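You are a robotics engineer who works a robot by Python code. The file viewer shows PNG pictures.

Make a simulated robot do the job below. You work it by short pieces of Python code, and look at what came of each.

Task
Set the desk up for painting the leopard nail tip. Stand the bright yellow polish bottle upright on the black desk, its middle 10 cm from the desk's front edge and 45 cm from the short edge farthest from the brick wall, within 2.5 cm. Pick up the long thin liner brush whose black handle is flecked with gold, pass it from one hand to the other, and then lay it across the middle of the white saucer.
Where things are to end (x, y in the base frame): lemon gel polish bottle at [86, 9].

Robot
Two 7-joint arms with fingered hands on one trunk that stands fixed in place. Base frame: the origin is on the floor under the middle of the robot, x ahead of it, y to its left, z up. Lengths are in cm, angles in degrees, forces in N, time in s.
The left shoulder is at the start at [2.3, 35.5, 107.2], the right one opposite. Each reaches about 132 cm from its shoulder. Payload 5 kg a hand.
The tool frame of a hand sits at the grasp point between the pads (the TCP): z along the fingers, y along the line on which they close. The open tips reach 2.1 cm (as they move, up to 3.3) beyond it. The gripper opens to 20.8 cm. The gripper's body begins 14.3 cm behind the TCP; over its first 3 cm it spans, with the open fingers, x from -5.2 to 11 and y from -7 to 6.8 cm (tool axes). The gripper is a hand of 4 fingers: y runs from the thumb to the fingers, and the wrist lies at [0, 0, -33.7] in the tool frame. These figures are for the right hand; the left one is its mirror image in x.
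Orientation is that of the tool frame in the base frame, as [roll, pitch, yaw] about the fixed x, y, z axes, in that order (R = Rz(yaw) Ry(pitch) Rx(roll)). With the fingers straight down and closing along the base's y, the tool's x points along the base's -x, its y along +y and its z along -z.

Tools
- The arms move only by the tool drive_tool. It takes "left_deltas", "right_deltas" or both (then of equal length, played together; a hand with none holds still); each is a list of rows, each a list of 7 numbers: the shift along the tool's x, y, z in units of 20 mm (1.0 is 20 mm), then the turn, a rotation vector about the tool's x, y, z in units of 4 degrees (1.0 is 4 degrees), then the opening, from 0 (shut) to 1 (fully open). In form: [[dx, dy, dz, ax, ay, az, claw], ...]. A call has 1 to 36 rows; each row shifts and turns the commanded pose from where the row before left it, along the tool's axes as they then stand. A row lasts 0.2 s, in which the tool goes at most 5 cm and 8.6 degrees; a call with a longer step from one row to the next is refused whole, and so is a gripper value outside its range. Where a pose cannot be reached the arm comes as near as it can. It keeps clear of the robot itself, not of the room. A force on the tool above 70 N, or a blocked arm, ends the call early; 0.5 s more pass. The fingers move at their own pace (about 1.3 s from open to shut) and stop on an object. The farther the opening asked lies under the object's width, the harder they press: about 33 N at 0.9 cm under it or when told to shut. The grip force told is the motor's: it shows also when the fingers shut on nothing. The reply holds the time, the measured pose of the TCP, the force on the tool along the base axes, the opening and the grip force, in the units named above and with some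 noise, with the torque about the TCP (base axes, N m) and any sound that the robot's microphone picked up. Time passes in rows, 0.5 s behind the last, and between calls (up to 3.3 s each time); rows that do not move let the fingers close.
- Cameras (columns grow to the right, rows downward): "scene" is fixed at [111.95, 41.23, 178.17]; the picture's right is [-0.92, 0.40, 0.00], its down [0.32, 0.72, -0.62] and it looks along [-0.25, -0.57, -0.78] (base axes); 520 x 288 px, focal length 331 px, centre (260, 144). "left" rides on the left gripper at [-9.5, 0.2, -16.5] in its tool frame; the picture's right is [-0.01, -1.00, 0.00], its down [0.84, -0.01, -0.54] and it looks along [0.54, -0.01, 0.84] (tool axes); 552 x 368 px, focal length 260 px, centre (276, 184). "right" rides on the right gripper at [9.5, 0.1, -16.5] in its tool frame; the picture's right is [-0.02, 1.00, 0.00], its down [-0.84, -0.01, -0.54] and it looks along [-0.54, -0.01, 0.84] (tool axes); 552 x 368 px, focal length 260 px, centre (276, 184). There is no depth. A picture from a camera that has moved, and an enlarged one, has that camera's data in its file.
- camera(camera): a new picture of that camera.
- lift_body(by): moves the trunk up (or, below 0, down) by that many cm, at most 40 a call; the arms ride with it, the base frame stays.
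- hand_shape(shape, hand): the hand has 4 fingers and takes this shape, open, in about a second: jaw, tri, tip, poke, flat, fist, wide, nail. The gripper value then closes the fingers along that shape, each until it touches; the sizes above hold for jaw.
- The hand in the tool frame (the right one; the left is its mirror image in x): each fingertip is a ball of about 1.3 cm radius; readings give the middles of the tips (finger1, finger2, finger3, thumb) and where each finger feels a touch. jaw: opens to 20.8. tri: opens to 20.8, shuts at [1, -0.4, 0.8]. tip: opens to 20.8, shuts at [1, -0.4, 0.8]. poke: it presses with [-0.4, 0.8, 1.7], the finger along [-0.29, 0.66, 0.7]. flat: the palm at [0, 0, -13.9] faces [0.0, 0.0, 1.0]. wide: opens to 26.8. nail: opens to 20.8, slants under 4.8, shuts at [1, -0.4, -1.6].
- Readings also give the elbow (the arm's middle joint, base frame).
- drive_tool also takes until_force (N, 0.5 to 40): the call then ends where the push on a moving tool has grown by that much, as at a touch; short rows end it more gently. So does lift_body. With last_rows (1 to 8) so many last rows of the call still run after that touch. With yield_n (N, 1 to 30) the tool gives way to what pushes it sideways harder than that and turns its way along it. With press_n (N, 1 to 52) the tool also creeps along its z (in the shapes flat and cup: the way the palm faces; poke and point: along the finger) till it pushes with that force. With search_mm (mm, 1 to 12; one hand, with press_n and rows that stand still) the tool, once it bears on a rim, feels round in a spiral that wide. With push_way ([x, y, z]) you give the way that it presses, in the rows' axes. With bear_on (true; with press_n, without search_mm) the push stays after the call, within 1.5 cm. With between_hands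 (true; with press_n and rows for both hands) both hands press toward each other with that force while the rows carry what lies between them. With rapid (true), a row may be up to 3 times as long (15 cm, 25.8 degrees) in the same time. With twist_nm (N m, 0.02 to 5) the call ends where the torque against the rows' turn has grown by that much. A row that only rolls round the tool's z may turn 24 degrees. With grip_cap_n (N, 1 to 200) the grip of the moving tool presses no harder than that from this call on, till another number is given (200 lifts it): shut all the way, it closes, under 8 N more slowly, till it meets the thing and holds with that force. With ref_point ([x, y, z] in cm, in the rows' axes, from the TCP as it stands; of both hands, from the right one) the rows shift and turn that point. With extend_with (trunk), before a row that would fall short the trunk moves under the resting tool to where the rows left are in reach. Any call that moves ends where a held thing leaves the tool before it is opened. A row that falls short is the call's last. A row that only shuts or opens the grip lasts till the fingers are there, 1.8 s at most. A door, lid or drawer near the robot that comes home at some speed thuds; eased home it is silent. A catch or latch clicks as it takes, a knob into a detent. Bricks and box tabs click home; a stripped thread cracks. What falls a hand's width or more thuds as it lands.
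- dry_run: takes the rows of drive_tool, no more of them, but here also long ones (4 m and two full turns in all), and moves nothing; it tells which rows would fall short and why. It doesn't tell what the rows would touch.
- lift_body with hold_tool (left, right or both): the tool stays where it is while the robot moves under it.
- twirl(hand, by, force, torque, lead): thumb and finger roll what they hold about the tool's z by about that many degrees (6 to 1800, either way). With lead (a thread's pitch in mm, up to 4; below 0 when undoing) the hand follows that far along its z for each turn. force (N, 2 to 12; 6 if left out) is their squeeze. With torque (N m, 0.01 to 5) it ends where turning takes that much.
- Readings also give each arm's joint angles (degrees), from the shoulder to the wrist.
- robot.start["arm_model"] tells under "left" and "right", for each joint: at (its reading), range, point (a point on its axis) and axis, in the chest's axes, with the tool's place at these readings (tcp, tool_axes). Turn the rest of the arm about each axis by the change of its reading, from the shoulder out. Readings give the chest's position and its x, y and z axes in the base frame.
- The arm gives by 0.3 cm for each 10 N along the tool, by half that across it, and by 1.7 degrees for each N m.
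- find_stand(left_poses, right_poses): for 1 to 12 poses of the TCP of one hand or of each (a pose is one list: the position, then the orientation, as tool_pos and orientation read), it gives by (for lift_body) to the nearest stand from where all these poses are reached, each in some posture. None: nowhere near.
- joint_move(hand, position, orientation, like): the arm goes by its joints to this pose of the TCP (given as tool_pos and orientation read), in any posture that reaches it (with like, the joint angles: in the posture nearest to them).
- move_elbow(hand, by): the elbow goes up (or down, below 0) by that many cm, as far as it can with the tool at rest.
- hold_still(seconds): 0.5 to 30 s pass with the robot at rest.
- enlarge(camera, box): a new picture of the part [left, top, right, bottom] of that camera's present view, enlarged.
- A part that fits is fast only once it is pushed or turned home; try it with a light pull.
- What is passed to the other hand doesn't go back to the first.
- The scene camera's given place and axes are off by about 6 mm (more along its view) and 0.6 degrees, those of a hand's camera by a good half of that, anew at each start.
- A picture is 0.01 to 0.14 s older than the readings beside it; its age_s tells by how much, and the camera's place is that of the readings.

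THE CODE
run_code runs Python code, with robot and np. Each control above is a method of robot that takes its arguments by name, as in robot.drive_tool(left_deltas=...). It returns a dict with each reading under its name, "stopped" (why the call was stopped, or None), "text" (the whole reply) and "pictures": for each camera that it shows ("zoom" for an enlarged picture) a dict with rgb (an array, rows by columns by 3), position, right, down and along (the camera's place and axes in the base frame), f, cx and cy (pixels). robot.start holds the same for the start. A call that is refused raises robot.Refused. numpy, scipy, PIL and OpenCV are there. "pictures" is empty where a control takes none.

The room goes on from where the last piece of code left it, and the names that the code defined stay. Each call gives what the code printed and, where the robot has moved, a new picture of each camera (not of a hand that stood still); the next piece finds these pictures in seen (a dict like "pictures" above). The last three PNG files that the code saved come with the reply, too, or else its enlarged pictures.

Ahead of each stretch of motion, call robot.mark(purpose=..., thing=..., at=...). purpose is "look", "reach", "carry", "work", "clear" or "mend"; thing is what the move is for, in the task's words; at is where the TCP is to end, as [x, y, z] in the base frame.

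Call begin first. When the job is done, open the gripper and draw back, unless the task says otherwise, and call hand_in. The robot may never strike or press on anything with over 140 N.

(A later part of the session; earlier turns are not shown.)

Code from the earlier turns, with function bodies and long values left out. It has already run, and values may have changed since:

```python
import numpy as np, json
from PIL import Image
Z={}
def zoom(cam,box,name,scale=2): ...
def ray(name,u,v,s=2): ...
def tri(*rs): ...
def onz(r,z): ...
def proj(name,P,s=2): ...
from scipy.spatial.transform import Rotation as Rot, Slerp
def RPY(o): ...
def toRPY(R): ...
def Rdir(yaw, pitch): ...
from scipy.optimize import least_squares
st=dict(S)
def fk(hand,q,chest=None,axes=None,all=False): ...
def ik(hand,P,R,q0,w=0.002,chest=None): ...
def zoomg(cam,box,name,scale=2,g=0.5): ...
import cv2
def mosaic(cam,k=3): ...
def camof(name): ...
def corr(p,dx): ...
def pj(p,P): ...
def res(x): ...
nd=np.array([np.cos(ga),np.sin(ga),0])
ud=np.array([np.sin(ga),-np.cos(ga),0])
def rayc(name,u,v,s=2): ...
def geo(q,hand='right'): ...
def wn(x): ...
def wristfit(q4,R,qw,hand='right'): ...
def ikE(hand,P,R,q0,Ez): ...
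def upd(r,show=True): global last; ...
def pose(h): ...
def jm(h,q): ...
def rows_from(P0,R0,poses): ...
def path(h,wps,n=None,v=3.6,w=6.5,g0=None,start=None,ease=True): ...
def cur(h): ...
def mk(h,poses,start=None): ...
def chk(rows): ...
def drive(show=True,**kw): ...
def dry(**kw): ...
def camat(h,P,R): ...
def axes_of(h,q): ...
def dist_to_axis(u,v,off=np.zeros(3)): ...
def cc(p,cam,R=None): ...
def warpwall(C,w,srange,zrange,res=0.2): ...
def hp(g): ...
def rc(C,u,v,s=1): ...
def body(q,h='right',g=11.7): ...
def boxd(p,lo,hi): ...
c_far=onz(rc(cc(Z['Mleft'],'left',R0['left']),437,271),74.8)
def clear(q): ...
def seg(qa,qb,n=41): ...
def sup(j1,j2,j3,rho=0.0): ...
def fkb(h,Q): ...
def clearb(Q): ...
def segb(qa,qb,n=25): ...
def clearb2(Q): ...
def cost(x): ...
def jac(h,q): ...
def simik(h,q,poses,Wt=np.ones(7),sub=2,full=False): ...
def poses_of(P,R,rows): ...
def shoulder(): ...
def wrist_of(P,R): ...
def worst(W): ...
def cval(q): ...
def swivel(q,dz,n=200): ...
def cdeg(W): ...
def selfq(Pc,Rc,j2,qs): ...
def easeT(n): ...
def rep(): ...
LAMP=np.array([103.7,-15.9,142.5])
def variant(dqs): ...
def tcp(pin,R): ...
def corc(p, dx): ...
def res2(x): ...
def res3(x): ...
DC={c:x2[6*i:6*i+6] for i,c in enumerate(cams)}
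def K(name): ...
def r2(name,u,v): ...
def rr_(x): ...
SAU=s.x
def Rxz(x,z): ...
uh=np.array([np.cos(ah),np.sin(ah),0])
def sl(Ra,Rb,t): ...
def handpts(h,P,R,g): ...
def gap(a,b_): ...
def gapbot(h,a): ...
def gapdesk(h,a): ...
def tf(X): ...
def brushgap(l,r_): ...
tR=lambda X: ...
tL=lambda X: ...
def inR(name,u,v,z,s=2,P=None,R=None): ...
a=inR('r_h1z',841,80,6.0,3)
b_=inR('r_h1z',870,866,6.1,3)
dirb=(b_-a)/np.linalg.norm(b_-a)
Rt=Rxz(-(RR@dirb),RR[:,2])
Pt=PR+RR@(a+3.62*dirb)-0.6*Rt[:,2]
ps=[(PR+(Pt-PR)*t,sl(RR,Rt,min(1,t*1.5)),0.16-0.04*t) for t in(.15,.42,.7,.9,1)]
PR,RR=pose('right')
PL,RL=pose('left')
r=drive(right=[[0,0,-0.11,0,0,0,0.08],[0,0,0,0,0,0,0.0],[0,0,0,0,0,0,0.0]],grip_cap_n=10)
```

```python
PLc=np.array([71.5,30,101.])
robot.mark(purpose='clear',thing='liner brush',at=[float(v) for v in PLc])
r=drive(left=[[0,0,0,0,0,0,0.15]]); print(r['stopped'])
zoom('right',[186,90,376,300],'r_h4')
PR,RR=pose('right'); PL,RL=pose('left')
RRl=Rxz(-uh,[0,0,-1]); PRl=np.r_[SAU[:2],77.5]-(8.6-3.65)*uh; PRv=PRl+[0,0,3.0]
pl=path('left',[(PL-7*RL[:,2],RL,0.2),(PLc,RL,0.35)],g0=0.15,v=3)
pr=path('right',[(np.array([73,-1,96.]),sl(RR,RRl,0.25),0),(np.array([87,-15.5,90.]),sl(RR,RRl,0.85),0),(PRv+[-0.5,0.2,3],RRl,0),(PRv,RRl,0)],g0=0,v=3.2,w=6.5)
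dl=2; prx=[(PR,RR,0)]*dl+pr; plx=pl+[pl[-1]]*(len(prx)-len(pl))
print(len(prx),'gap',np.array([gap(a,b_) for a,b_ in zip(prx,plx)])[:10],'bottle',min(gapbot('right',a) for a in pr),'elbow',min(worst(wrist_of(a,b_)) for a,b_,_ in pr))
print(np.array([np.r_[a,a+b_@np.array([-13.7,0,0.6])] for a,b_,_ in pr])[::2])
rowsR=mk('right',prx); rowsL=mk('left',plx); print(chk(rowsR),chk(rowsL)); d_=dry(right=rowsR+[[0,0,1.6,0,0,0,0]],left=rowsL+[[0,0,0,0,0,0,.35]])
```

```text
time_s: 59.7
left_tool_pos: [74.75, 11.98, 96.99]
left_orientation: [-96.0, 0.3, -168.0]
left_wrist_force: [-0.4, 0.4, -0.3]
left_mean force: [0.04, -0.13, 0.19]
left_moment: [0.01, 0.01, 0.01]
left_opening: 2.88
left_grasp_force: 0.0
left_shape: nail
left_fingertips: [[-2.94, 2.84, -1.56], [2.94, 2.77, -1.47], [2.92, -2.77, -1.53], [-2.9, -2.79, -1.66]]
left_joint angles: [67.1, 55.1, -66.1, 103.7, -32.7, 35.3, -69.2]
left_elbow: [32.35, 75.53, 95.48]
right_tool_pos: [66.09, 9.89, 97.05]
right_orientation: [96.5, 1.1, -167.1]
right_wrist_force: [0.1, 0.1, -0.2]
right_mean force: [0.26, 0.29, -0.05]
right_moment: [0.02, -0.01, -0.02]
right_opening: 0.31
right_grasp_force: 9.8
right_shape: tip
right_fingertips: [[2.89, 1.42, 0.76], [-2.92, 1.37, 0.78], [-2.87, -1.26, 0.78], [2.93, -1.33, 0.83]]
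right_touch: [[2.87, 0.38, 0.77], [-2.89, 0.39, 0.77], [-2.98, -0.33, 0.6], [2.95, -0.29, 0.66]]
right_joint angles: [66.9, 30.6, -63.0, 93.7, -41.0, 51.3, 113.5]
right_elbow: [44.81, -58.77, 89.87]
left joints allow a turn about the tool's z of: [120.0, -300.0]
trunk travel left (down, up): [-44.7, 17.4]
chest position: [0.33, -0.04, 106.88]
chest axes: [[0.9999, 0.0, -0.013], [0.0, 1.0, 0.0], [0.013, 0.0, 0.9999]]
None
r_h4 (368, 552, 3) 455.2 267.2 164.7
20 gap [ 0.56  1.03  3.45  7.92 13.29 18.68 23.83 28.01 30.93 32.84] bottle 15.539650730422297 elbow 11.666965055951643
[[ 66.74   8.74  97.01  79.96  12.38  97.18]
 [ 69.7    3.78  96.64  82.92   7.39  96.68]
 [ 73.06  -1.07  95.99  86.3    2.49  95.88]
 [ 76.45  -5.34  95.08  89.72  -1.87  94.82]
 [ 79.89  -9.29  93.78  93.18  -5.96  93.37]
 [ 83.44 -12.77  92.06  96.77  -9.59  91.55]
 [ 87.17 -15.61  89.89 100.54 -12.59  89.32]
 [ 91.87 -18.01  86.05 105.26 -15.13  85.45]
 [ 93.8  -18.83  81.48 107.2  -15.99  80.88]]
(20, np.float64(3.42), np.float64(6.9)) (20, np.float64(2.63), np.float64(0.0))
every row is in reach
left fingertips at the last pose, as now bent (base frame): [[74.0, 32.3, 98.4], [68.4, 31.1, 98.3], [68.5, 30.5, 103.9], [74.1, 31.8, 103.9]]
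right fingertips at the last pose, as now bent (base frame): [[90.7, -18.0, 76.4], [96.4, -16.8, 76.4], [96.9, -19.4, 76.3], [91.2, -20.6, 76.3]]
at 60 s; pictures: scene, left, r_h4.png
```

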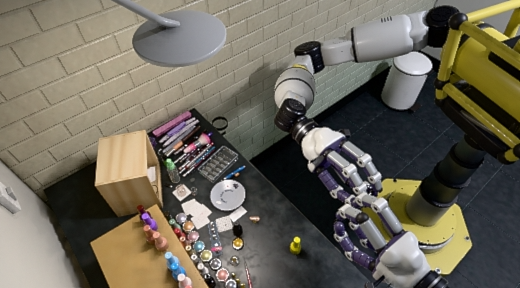

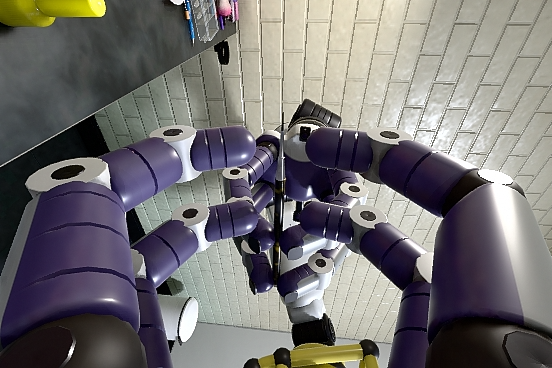

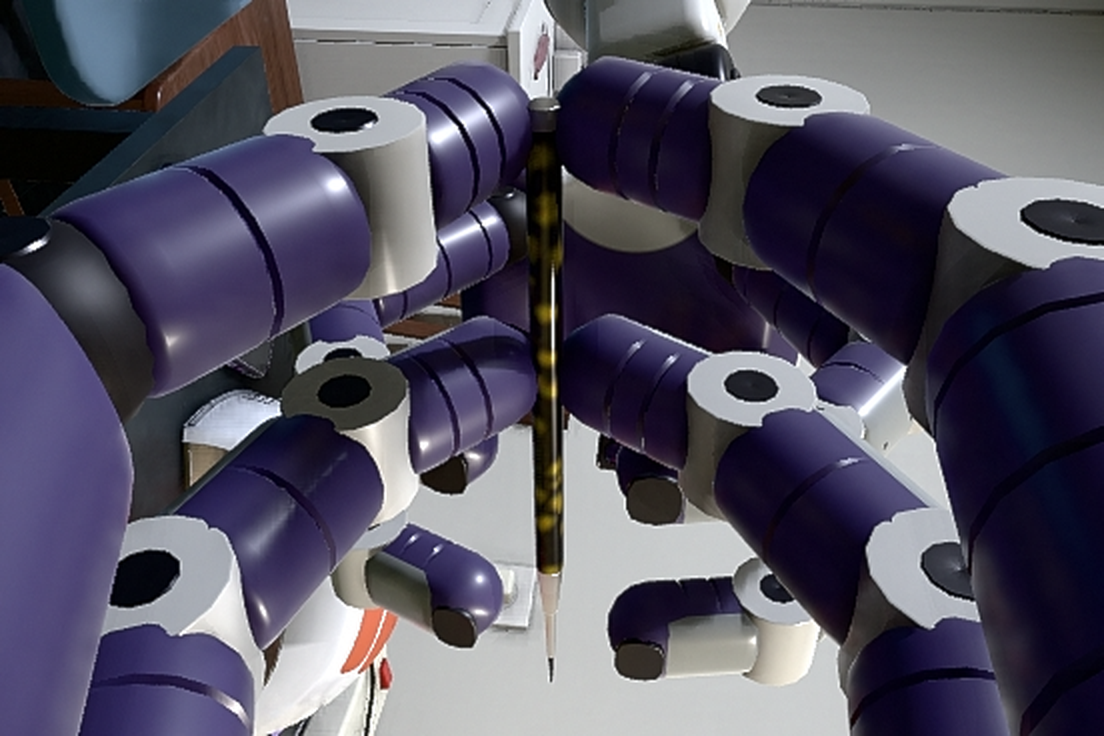

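```python
robot.mark(purpose='carry',thing='liner brush',at=[float(v) for v in PRl])
r=drive(right=rowsR,left=rowsL); rep()
zoom('right',[156,80,396,300],'r_s1'); zoom('scene',[190,150,290,225],'s_s1')
```

```text
time_s: 64.2
left_tool_pos: [71.66, 29.85, 100.95]
left_orientation: [-96.0, 0.3, -168.0]
left_wrist_force: [-0.5, -0.3, -0.9]
left_moment: [-0.05, 0.0, 0.03]
left_opening: 7.25
left_grasp_force: 0.1
left_shape: nail
left_fingertips: [[-2.92, 4.98, 0.83], [2.83, 4.99, 0.92], [2.93, -4.96, 0.86], [-2.92, -4.96, 0.78]]
left_joint angles: [62.2, 68.9, -57.0, 101.2, -22.8, 50.9, -75.1]
left_elbow: [21.77, 81.71, 98.49]
right_tool_pos: [93.77, -18.64, 80.33]
right_orientation: [179.6, 0.0, -168.1]
right_wrist_force: [1.0, -0.4, 0.3]
right_moment: [0.01, 0.0, -0.01]
right_opening: 0.3
right_grasp_force: 10.1
right_shape: tip
right_fingertips: [[2.89, 1.42, 0.76], [-2.92, 1.37, 0.78], [-2.87, -1.26, 0.78], [2.93, -1.33, 0.83]]
right_touch: [[2.98, 0.42, 0.74], [-2.9, 0.36, 0.8], [-2.89, -0.36, 0.7], [2.91, -0.26, 0.7]]
right_joint angles: [97.6, 11.7, -96.2, 45.9, -81.5, 91.0, 112.1]
right_elbow: [52.9, -42.47, 112.5]
left joints allow a turn about the tool's z of: [130.0, -280.0]
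right joints allow a turn about the tool's z of: [60.0, -280.0]
trunk travel left (down, up): [-44.7, 17.4]
chest position: [0.34, -0.04, 106.89]
chest axes: [[0.9999, 0.0, -0.013], [0.0, 1.0, 0.0], [0.013, 0.0, 0.9999]]
stopped None c 48.13 worst 29.56 [[ 29.01  29.47  40.35  22.68 -16.25]] [ 93.75 -19.09 114.06] [ 52.68 -42.29 112.53] model off [ 0.02  0.21 -0.02]
r_s1 (368, 552, 3) 434.5 276.0 174.0
s_s1 (288, 520, 3) 1270.8 336.8 -23.0
at 64 s; pictures: scene, right, left, r_s1.png, s_s1.png
```

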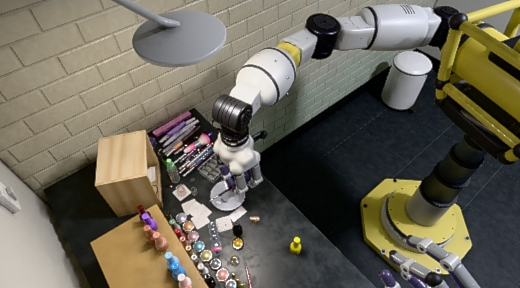

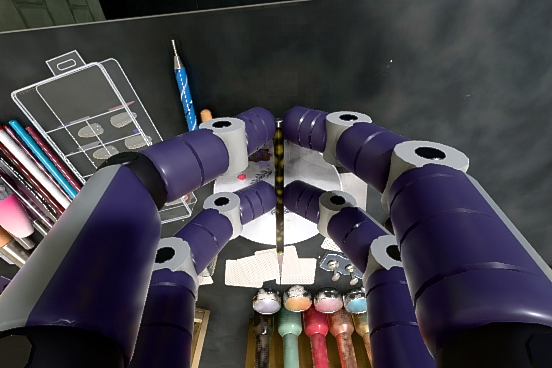

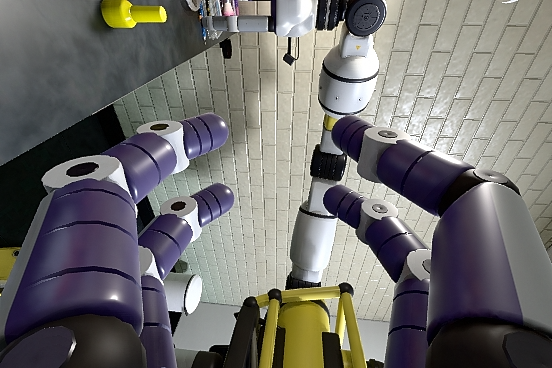

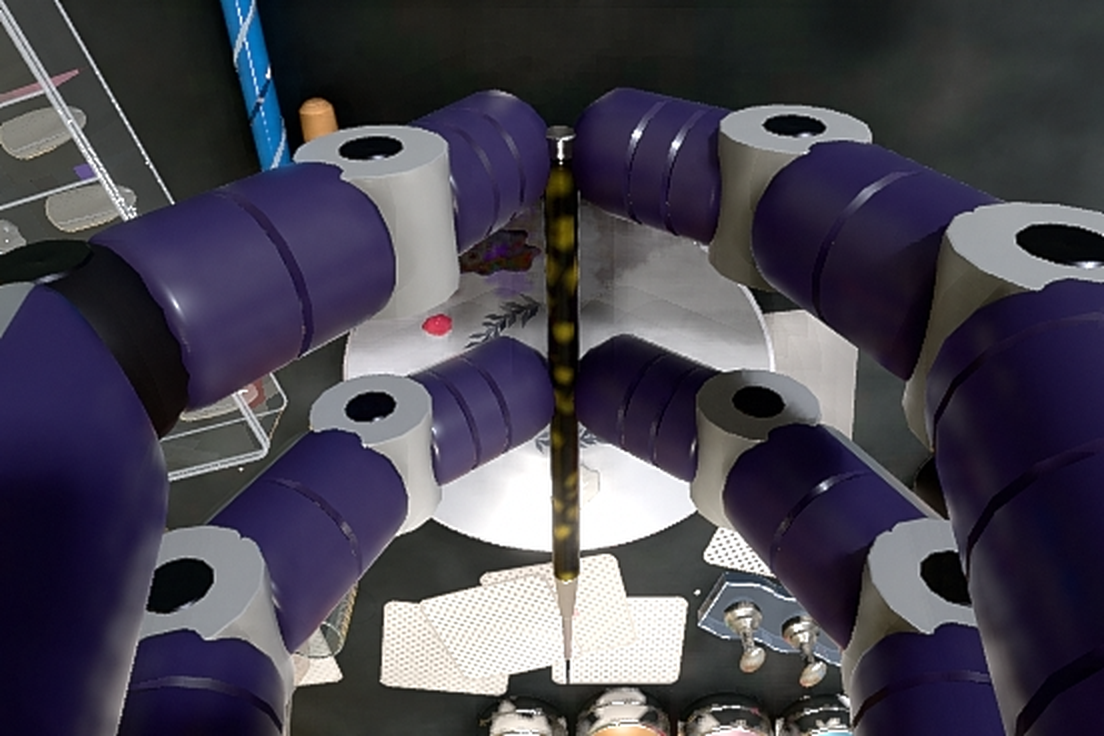

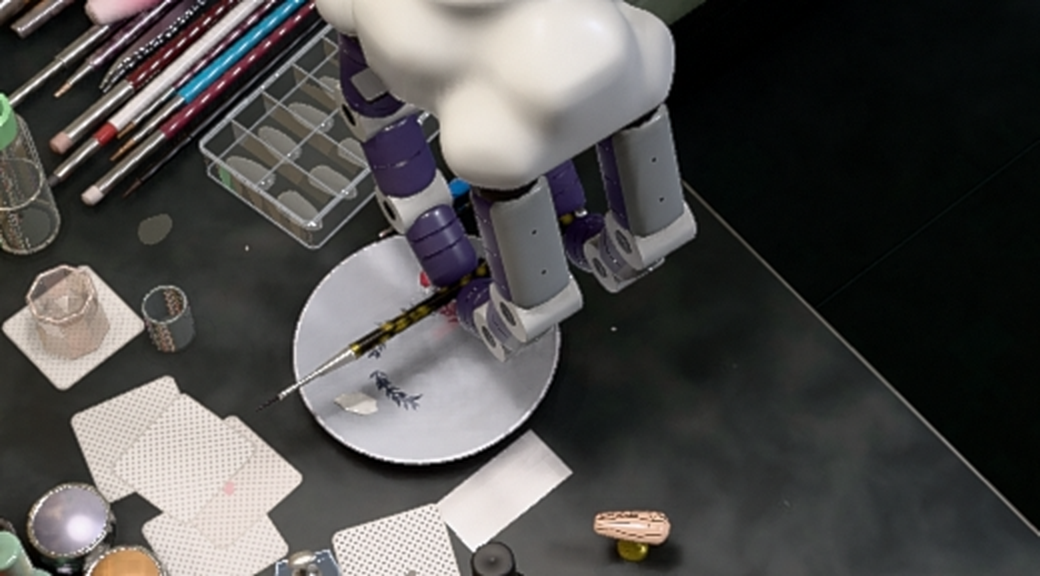

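```python
PR,RR=pose('right')
rim3=[(343,368),(774,356),(560,551),(432,519),(697,509),(750,287),(350,335)]
f=lambda x:[np.linalg.norm(onz(r2('r_s1',u,v),76.5)[:2]-x[:2])-x[2] for u,v in rim3]
s=least_squares(f,[98.7,-17.8,6]); print('rim',s.x,np.round(s.fun,2),tR(np.r_[s.x[:2],76.5]),tR(np.r_[SAU[:2],76.5]))
for nm,a,b_ in (('tip',(568,684),(257,411)),('ferr_end',(568,659),(279,398)),('ferr',(566,579),(355,349)),('red',(437,325),(424,279)),('white',(588,482),(365,405))):
    X,e=tri(r2('r_s1',*a),r2('s_s1',*b_)); print(nm,X,tR(X),np.round(e,2))
print('red',tri(r2('r_s1',437,325),r2('s_br2',254,210)),'leaf',tri(r2('r_s1',468,348),r2('s_br2',214,262)),tri(r2('r_s1',536,306),r2('s_br2',316,268)))
print('butt',inR('r_s1',560,132,0.72))
```

```text
rim [ 99.11 -17.81   6.12] [ 0.   -0.02  0.    0.04 -0.04  0.05 -0.04] [-5.4  -0.32  3.83] [-5.02 -0.26  3.83]
tip [107.17 -15.85  79.81] [-13.68  -0.04   0.52] [0.13 0.13]
ferr_end [106.08 -16.08  79.76] [-12.57  -0.04   0.57] [0.12 0.12]
ferr [102.29 -16.87  80.12] [-8.7  -0.03  0.21] [0.17 0.17]
red [ 97.64 -21.49  75.92] [-3.2  -3.62  4.38] [0.08 0.08]
white [102.39 -16.21  76.06] [-8.94  0.57  4.27] [0.04 0.04]
red (array([ 97.53, -21.45,  76.04]), [0.12389299605075428, 0.12389299605074502]) leaf (array([ 99.06, -20.66,  74.89]), [0.10743462114072866, 0.10743462114073148]) (array([ 96.51, -18.84,  75.83]), [0.15754055073539694, 0.15754055073543763])
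butt [ 3.46 -0.2   0.72]
at 64 s; pictures: none, as the robot has not moved
```

```python
Rt=Rxz(RR[:,0]*[1,1,0],[0,0,-1])@Rot.from_euler('y',1.7,degrees=True).as_matrix()
Pt=PR+RR@np.array([-0.08,-0.2,0]); 
zs=[79.85,79.35,78.85,78.4,78.05,77.8,77.6,77.5]; al=[.35,.7,1,1,1,1,1,1]
ps=[(np.r_[PR[:2]+(Pt-PR)[:2]*a,z],sl(RR,Rt,a),0) for z,a in zip(zs,al)]
r=drive(right=mk('right',ps),until_force=1.2); print(r['stopped'])
zoom('right',[156,80,396,320],'r_s2'); zoom('scene',[190,165,276,213],'s_s2')
c=corc(robot.camera(camera='left')['pictures']['left'],DC['left']); print(pj(c,np.r_[SAU[:2],76.5]))
```

```text
time_s: 66.2
left_tool_pos: [71.64, 29.85, 100.96]
left_orientation: [-96.0, 0.3, -168.0]
left_wrist_force: [0.3, 0.2, 0.1]
left_moment: [0.03, -0.02, -0.02]
left_opening: 7.25
left_grasp_force: 0.1
left_shape: nail
left_fingertips: [[-2.92, 4.98, 0.83], [2.83, 4.99, 0.92], [2.93, -4.96, 0.86], [-2.92, -4.96, 0.78]]
left_joint angles: [62.2, 68.9, -56.9, 101.2, -22.8, 50.9, -75.2]
left_elbow: [21.77, 81.71, 98.49]
right_tool_pos: [93.95, -18.84, 78.0]
right_orientation: [179.9, -1.7, -168.1]
right_wrist_force: [0.0, -0.2, 1.3]
right_moment: [0.0, 0.01, 0.03]
right_opening: 0.32
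right_grasp_force: 10.0
right_shape: tip
right_fingertips: [[2.89, 1.42, 0.76], [-2.92, 1.37, 0.78], [-2.87, -1.26, 0.78], [2.93, -1.33, 0.83]]
right_touch: [[2.92, 0.4, 0.77], [-2.83, 0.37, 0.83], [-2.95, -0.44, 0.75], [2.85, -0.28, 0.65]]
right_joint angles: [96.0, 9.7, -96.8, 41.9, -81.6, 91.5, 110.1]
right_elbow: [53.1, -40.48, 111.32]
right joints allow a turn about the tool's z of: [60.0, -280.0]
trunk travel left (down, up): [-44.7, 17.4]
chest position: [0.33, -0.04, 106.89]
chest axes: [[0.9999, 0.0, -0.0129], [0.0, 1.0, 0.0], [0.0129, 0.0, 0.9999]]
stopped in row 7 (right hand): the force on the tool changed by as much as was asked; the commanded pose now lies on the row's line, as far along as the tool got
stopped in row 7 (right hand): the force on the tool changed by as much as was asked; the commanded pose now lies on the row's line, as far along as the tool got
r_s2 (368, 552, 3) 398.3 276.0 159.5
s_s2 (288, 520, 3) 1985.7 422.0 -126.0
[190.34 -21.16]
at 66 s; pictures: scene, right, r_s2.png, s_s2.png
```

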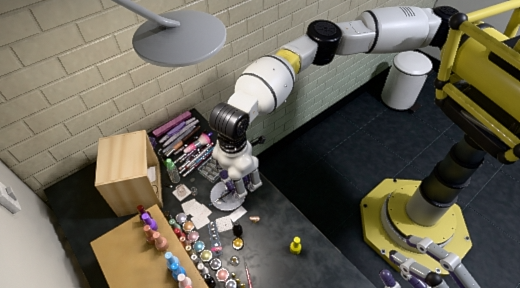

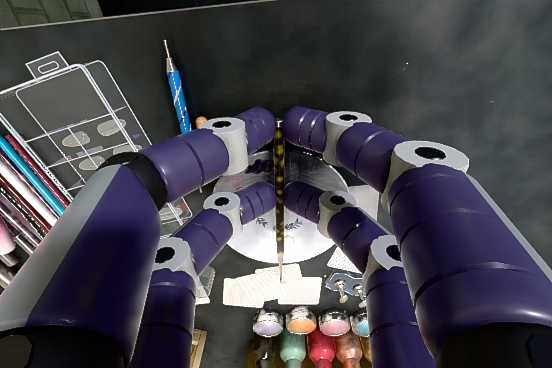

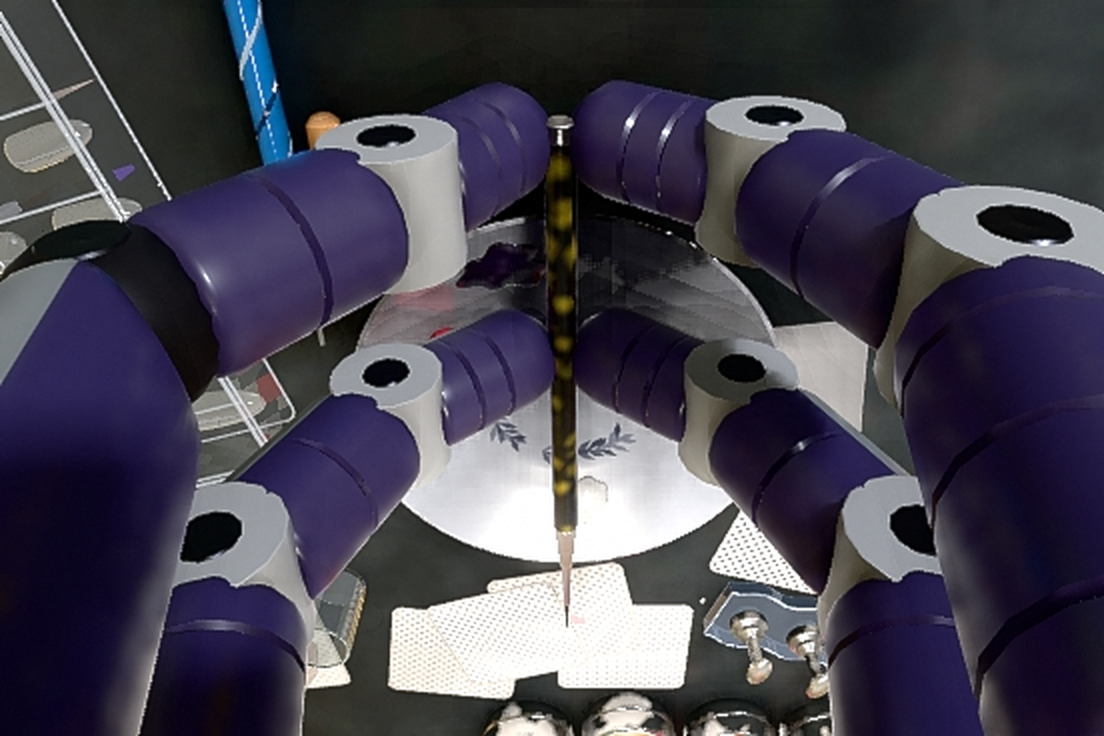

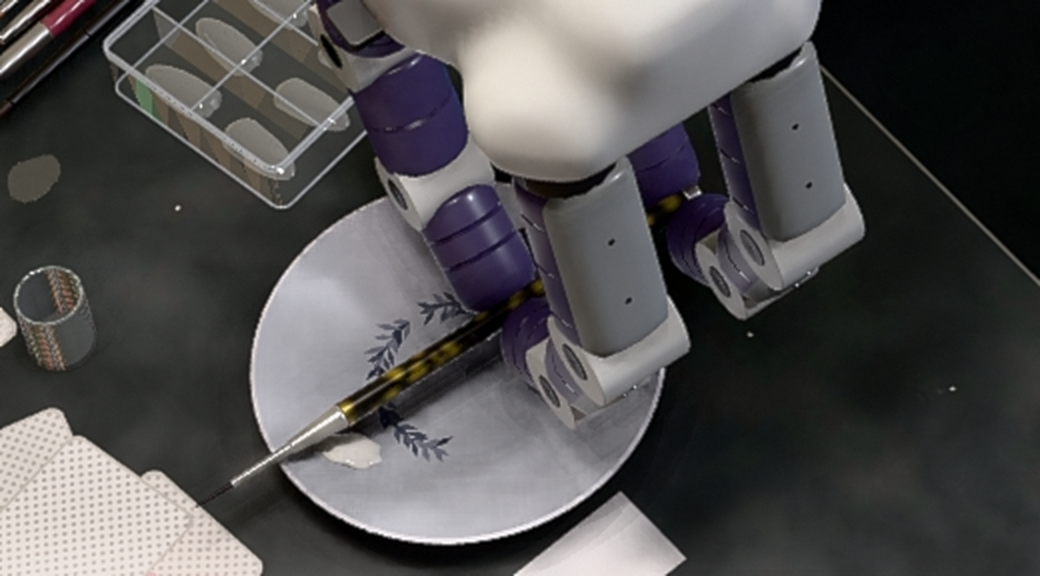

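```python
r=upd(robot.hold_still(seconds=0.8),False)
print({k:v for k,v in r.items() if k.startswith('right')})
PR,RR=pose('right')
for nm,a,b_ in (('tip',(567,627),(197,504)),('ferr_end',(567,605),(233,484)),('ferr',(565,531),(340,414))):
    X,e=tri(r2('r_s2',*a),r2('s_s2',*b_)); print(nm,X,tR(X),np.round(e,2))
rimS2=[(251,372),(460,544),(664,380),(300,250),(310,497),(600,495),(380,200)]; rimR2=[(560,562),(405,507),(720,512),(355,345),(775,330),(600,217),(500,222)]
s=least_squares(lambda x:[np.linalg.norm(onz(r2(nm,u,v),x[2])[:2]-x[:2])-x[3] for nm,l in(('s_s2',rimS2),('r_s2',rimR2)) for u,v in l],SAU); print(s.x,np.round(s.fun,2))
for nm,a,b_ in (('leaf end',(636,437),(452,444)),('white',(593,489),(355,451))): print(nm,tri(r2('r_s2',*a),r2('s_s2',*b_)))
```

```text
{'right_tool_pos': [93.95, -18.84, 78.01], 'right_orientation': [179.9, -1.7, -168.1], 'right_wrist_force': [0.4, 0.7, 1.2], 'right_mean force': [0.01, 0.31, 0.47], 'right_moment': [0.01, -0.01, -0.01], 'right_opening': 0.3, 'right_grasp_force': 10.3, 'right_shape': 'tip', 'right_fingertips': [[2.89, 1.42, 0.76], [-2.92, 1.37, 0.78], [-2.87, -1.26, 0.78], [2.93, -1.33, 0.83]], 'right_touch': [[2.93, 0.37, 0.79], [-3.04, 0.36, 0.78], [-2.94, -0.41, 0.74], [2.83, -0.27, 0.65]], 'right_joint angles': [96.0, 9.7, -96.8, 41.9, -81.6, 91.5, 110.1], 'right_elbow': [53.1, -40.48, 111.32]}
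tip [107.32 -16.02  77.1 ] [-13.69  -0.     0.51] [0.05 0.05]
ferr_end [106.2  -16.23  77.12] [-12.55   0.03   0.52] [0.08 0.08]
ferr [102.69 -17.    77.35] [-8.95  0.    0.4 ] [0.09 0.09]
[ 98.85 -17.7   76.67   6.08] [-0.09  0.01  0.1   0.05 -0.08  0.24 -0.04 -0.    0.13 -0.09  0.07 -0.11 -0.14 -0.05]
leaf end (array([ 99.9 , -15.46,  75.99]), [0.03588010316684332, 0.035880103166834626])
white (array([102.45, -16.33,  75.85]), [0.12478406397592569, 0.12478406397592648])
at 67 s; pictures: scene
```

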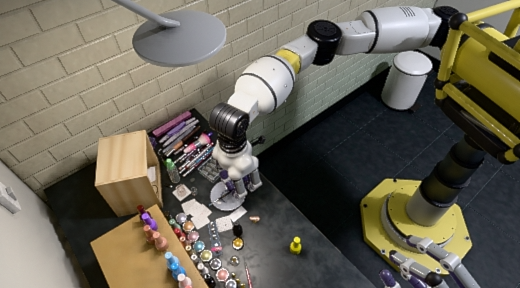

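```python
robot.mark(purpose='clear',thing='liner brush',at=[84.0,-20.0,97.0])
r=drive(right=[[0,0,0,0,0,0,0.06]]); print(r['stopped'])
zoom('right',[156,80,396,320],'r_s3'); zoom('scene',[190,165,276,213],'s_s3')
```

```text
time_s: 68.0
left_tool_pos: [71.64, 29.85, 100.96]
left_orientation: [-96.0, 0.3, -168.0]
left_wrist_force: [-0.2, 0.1, 0.9]
left_mean force: [-0.13, 0.0, 0.2]
left_moment: [0.04, 0.02, 0.03]
left_opening: 7.25
left_grasp_force: 0.1
left_shape: nail
left_fingertips: [[-2.92, 4.98, 0.83], [2.83, 4.99, 0.92], [2.93, -4.96, 0.86], [-2.92, -4.96, 0.78]]
left_joint angles: [62.2, 68.9, -56.9, 101.2, -22.8, 50.9, -75.2]
left_elbow: [21.77, 81.71, 98.49]
right_tool_pos: [93.95, -18.84, 78.03]
right_orientation: [-179.9, -1.5, -168.2]
right_wrist_force: [-0.1, 0.6, 0.7]
right_mean force: [0.23, -0.01, 0.69]
right_moment: [-0.01, -0.03, -0.01]
right_opening: 1.06
right_grasp_force: 0.2
right_shape: tip
right_fingertips: [[2.9, 1.78, 0.88], [-3.01, 1.87, 0.72], [-2.93, -1.81, 0.72], [2.86, -1.65, 0.88]]
right_touch: [-, [-2.23, 1.55, 2.24], [-2.23, -1.48, 2.15], -]
right_joint angles: [96.1, 9.7, -96.8, 42.0, -81.7, 91.4, 110.1]
right_elbow: [52.96, -40.48, 111.23]
right joints allow a turn about the tool's z of: [60.0, -280.0]
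trunk travel left (down, up): [-44.7, 17.4]
chest position: [0.33, -0.04, 106.89]
chest axes: [[0.9999, 0.0, -0.0129], [0.0, 1.0, 0.0], [0.0129, 0.0, 0.9999]]
None
r_s3 (368, 552, 3) 398.3 276.0 159.5
s_s3 (288, 520, 3) 1985.7 422.0 -126.0
at 68 s; pictures: scene, right, r_s3.png, s_s3.png
```

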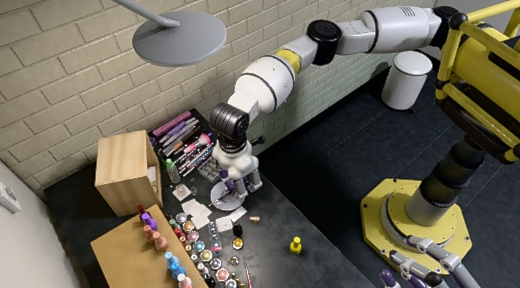

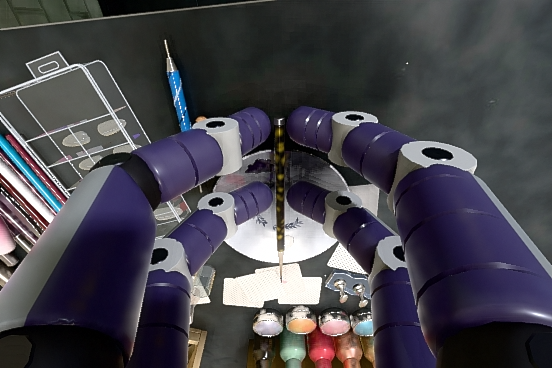

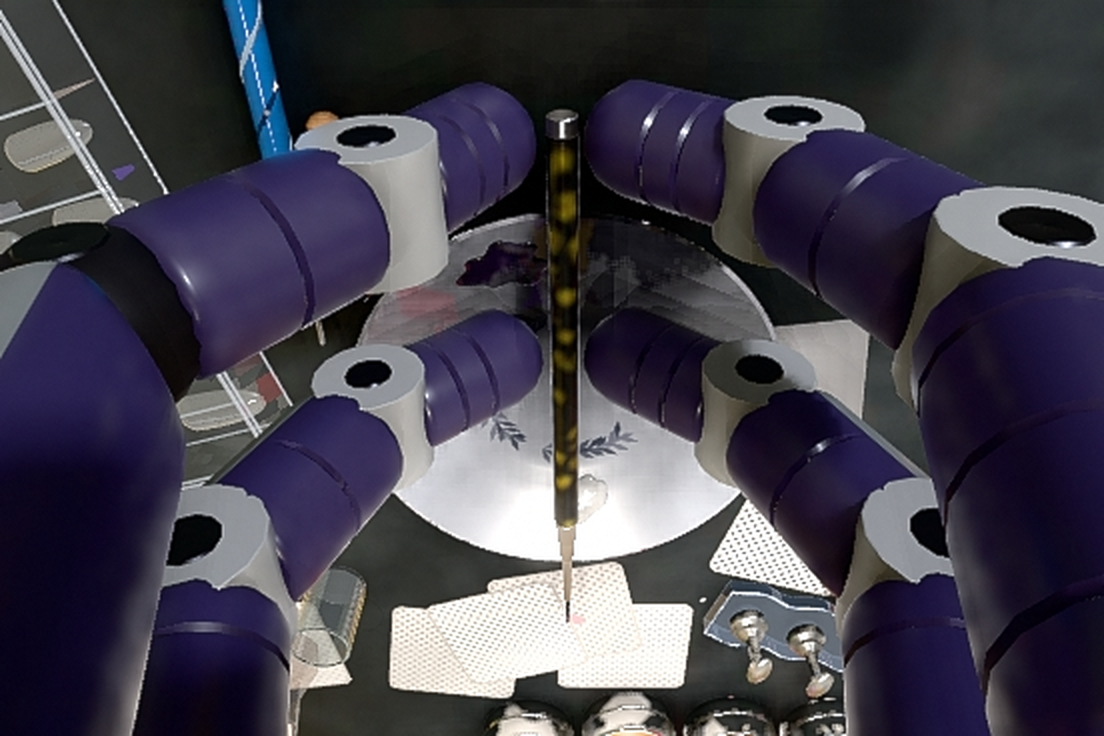

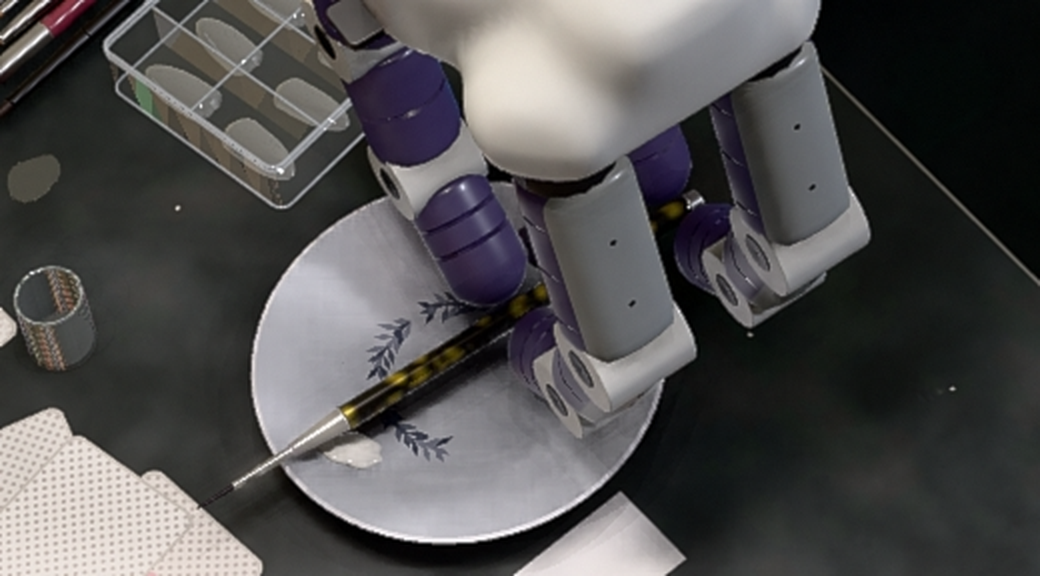

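```python
PR,RR=pose('right'); Pe=np.array([80,-20,93.])
up=[(PR+[0,0,dz],RR,g) for dz,g in((0.5,0.06),(1.4,0.08),(2.8,0.11))]
ps=up+path('right',[(PR+[-1.5,0,8],RR,0.25),(Pe,RR,0.6)],start=(up[-1][0],RR),g0=0.11,v=2.8,ease=False)
ps=ps[:-1]+[((ps[-2][0]*0.3+ps[-1][0]*0.7),RR,0.56),ps[-1]]
rows=mk('right',ps); print(chk(rows),min(worst(wrist_of(a,b_)) for a,b_,_ in ps),min(np.linalg.norm(wrist_of(a,b_)-LAMP) for a,b_,_ in ps)); d_=dry(right=rows)
if d_['text'].startswith('every row'):
    robot.mark(purpose='clear',thing='liner brush',at=[float(v) for v in Pe])
    r=drive(right=rows); print(r['stopped'])
    zoom('scene',[190,165,276,213],'s_f1'); zoom('right',[196,130,376,290],'r_f1'); zoom('scene',[130,100,340,288],'s_f2')
```

```text
(12, np.float64(2.86), np.float64(0.0)) 20.026592030935962 23.837334225974224
every row is in reach
right fingertips at the last pose, as now bent (base frame): [[76.8, -19.0, 92.1], [82.4, -17.7, 92.0], [83.2, -21.3, 92.1], [77.5, -22.4, 92.1]]
time_s: 70.9
left_tool_pos: [71.64, 29.86, 100.95]
left_orientation: [-96.0, 0.3, -168.0]
left_wrist_force: [-0.1, 0.3, -0.4]
left_moment: [-0.01, -0.02, -0.02]
left_opening: 7.25
left_grasp_force: 0.0
left_shape: nail
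left_fingertips: [[-2.92, 4.98, 0.83], [2.83, 4.99, 0.92], [2.93, -4.96, 0.86], [-2.92, -4.96, 0.78]]
left_joint angles: [62.2, 68.9, -56.9, 101.2, -22.8, 50.9, -75.2]
left_elbow: [21.77, 81.71, 98.49]
right_tool_pos: [80.04, -20.16, 93.01]
right_orientation: [-180.0, -1.1, -168.1]
right_wrist_force: [0.2, -0.4, 1.7]
right_moment: [-0.01, 0.06, 0.02]
right_opening: 12.41
right_grasp_force: 0.1
right_shape: tip
right_fingertips: [[2.83, 7.53, 0.78], [-2.84, 7.47, 0.75], [-2.88, -7.44, 0.82], [2.98, -7.57, 0.88]]
right_joint angles: [106.3, 25.0, -92.4, 75.0, -76.7, 98.6, 128.8]
right_elbow: [48.59, -53.8, 119.76]
right joints allow a turn about the tool's z of: [40.0, -300.0]
trunk travel left (down, up): [-44.7, 17.4]
chest position: [0.33, -0.04, 106.89]
chest axes: [[0.9999, 0.0, -0.013], [0.0, 1.0, -0.0001], [0.013, 0.0001, 0.9999]]
None
s_f1 (288, 520, 3) 1985.7 422.0 -126.0
r_f1 (368, 552, 3) 597.5 253.0 124.2
s_f2 (288, 520, 3) 507.0 298.3 67.4
at 71 s; pictures: scene, right, s_f1.png, r_f1.png, s_f2.png
```

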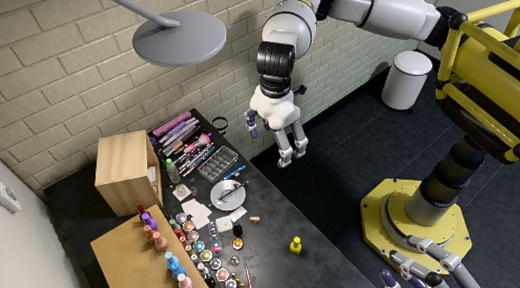

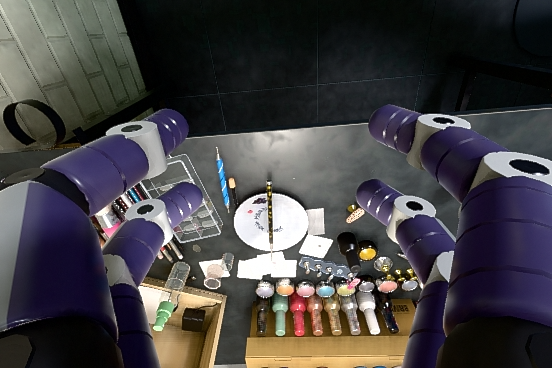

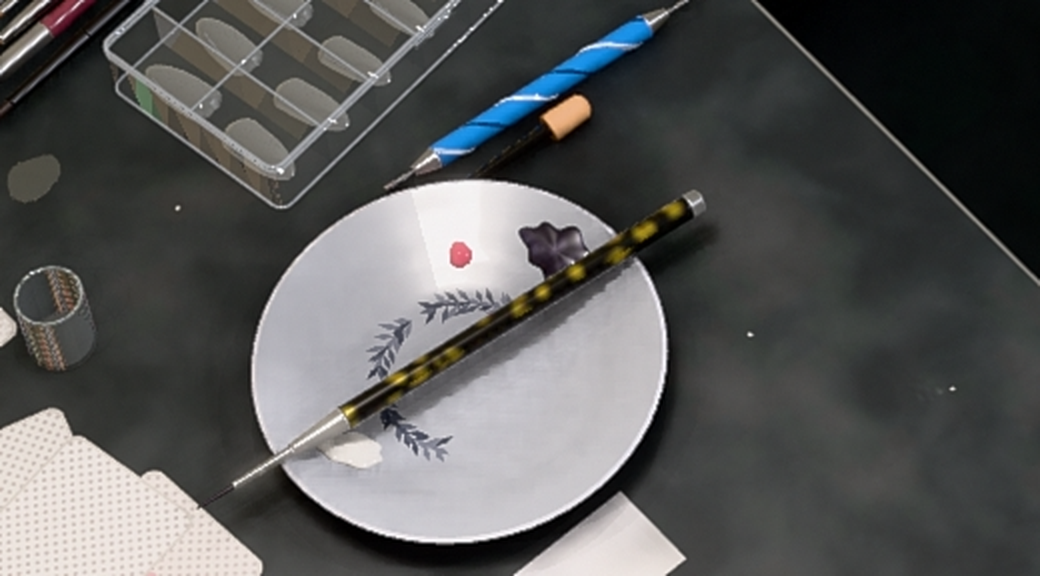

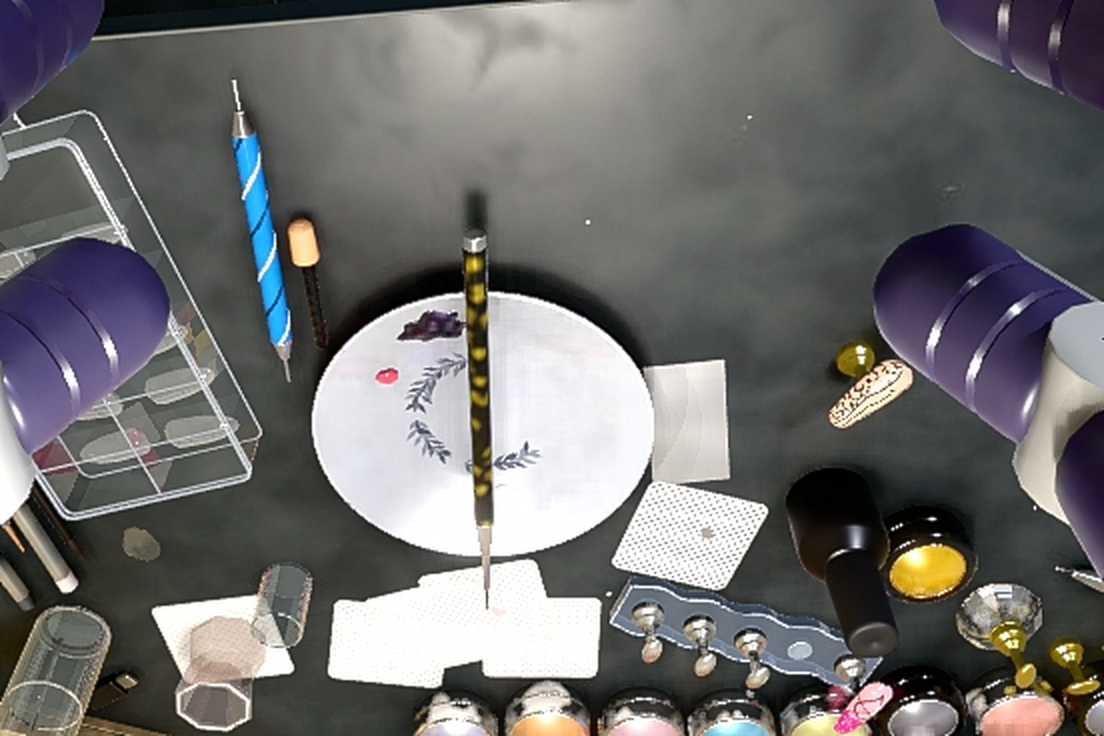

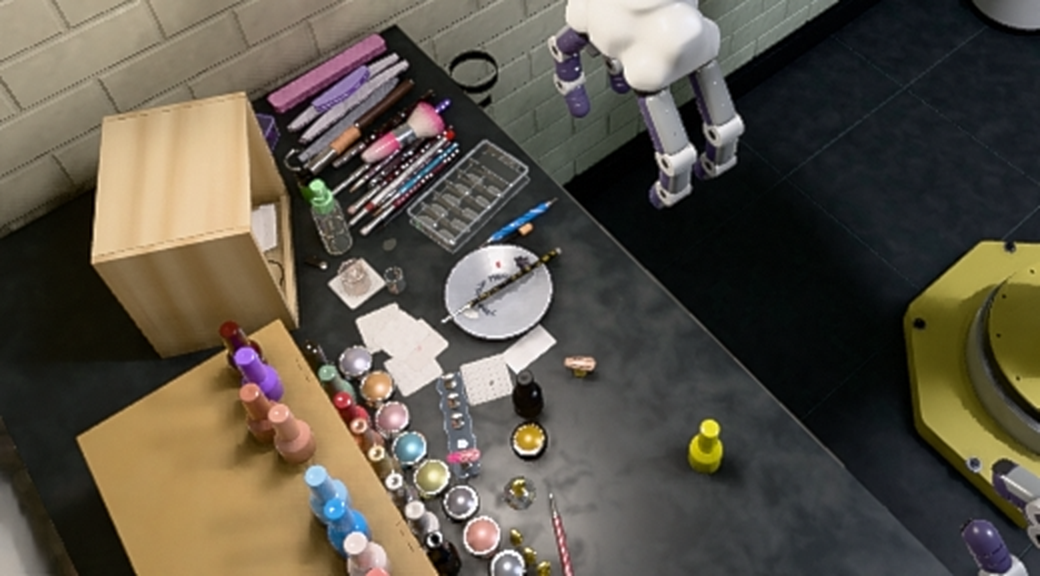

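```python
bt=tri(r2('r_f1',474,236),r2('s_f1',700,200))[0]; tp=tri(r2('r_f1',488,610),r2('s_f1',199,507))[0]
print('brush',bt,tp,'middle',(bt+tp)/2,'saucer',SAU[:2])
top=onz(r2('s_f2',710,429),82.9); print('bottle',top,'from front edge',(top-c_far)@nd,'from far short edge',(top-c_far)@ud)
now=mosaic('scene')['rgb'].astype(np.float32); old=Z['Mscene']['rgb'].astype(np.float32)
g=lambda a: hp(cv2.cvtColor(a,cv2.COLOR_RGB2GRAY))
Image.fromarray(np.clip(np.abs(g(now)-g(old))*900,0,255).astype(np.uint8)[300:864,250:1000]).save('diff.png')
```

```text
brush [ 90.36 -19.53  77.12] [107.27 -16.02  76.82] middle [ 98.82 -17.78  76.97] saucer [ 98.73 -17.83]
bottle [86.    9.09 82.9 ] from front edge 10.593765122560258 from far short edge 44.79364625097547
at 71 s; pictures: diff.png
```

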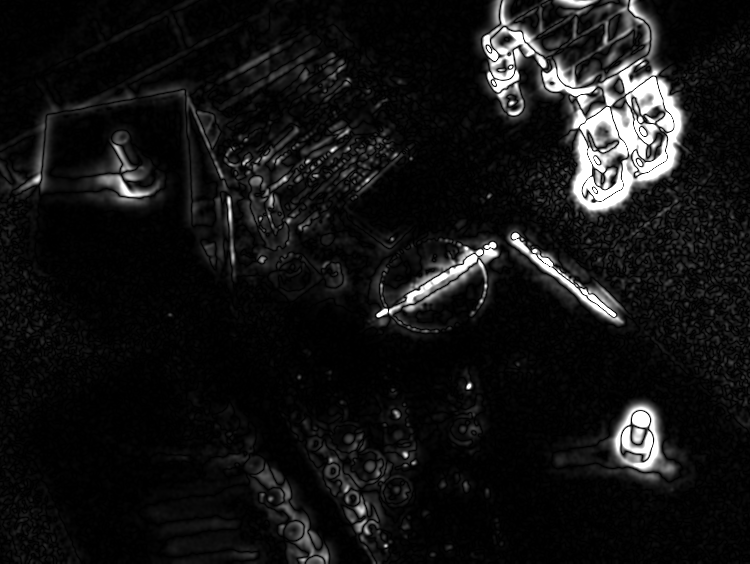

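Request:
hand_in()

```text
Handed in.
```

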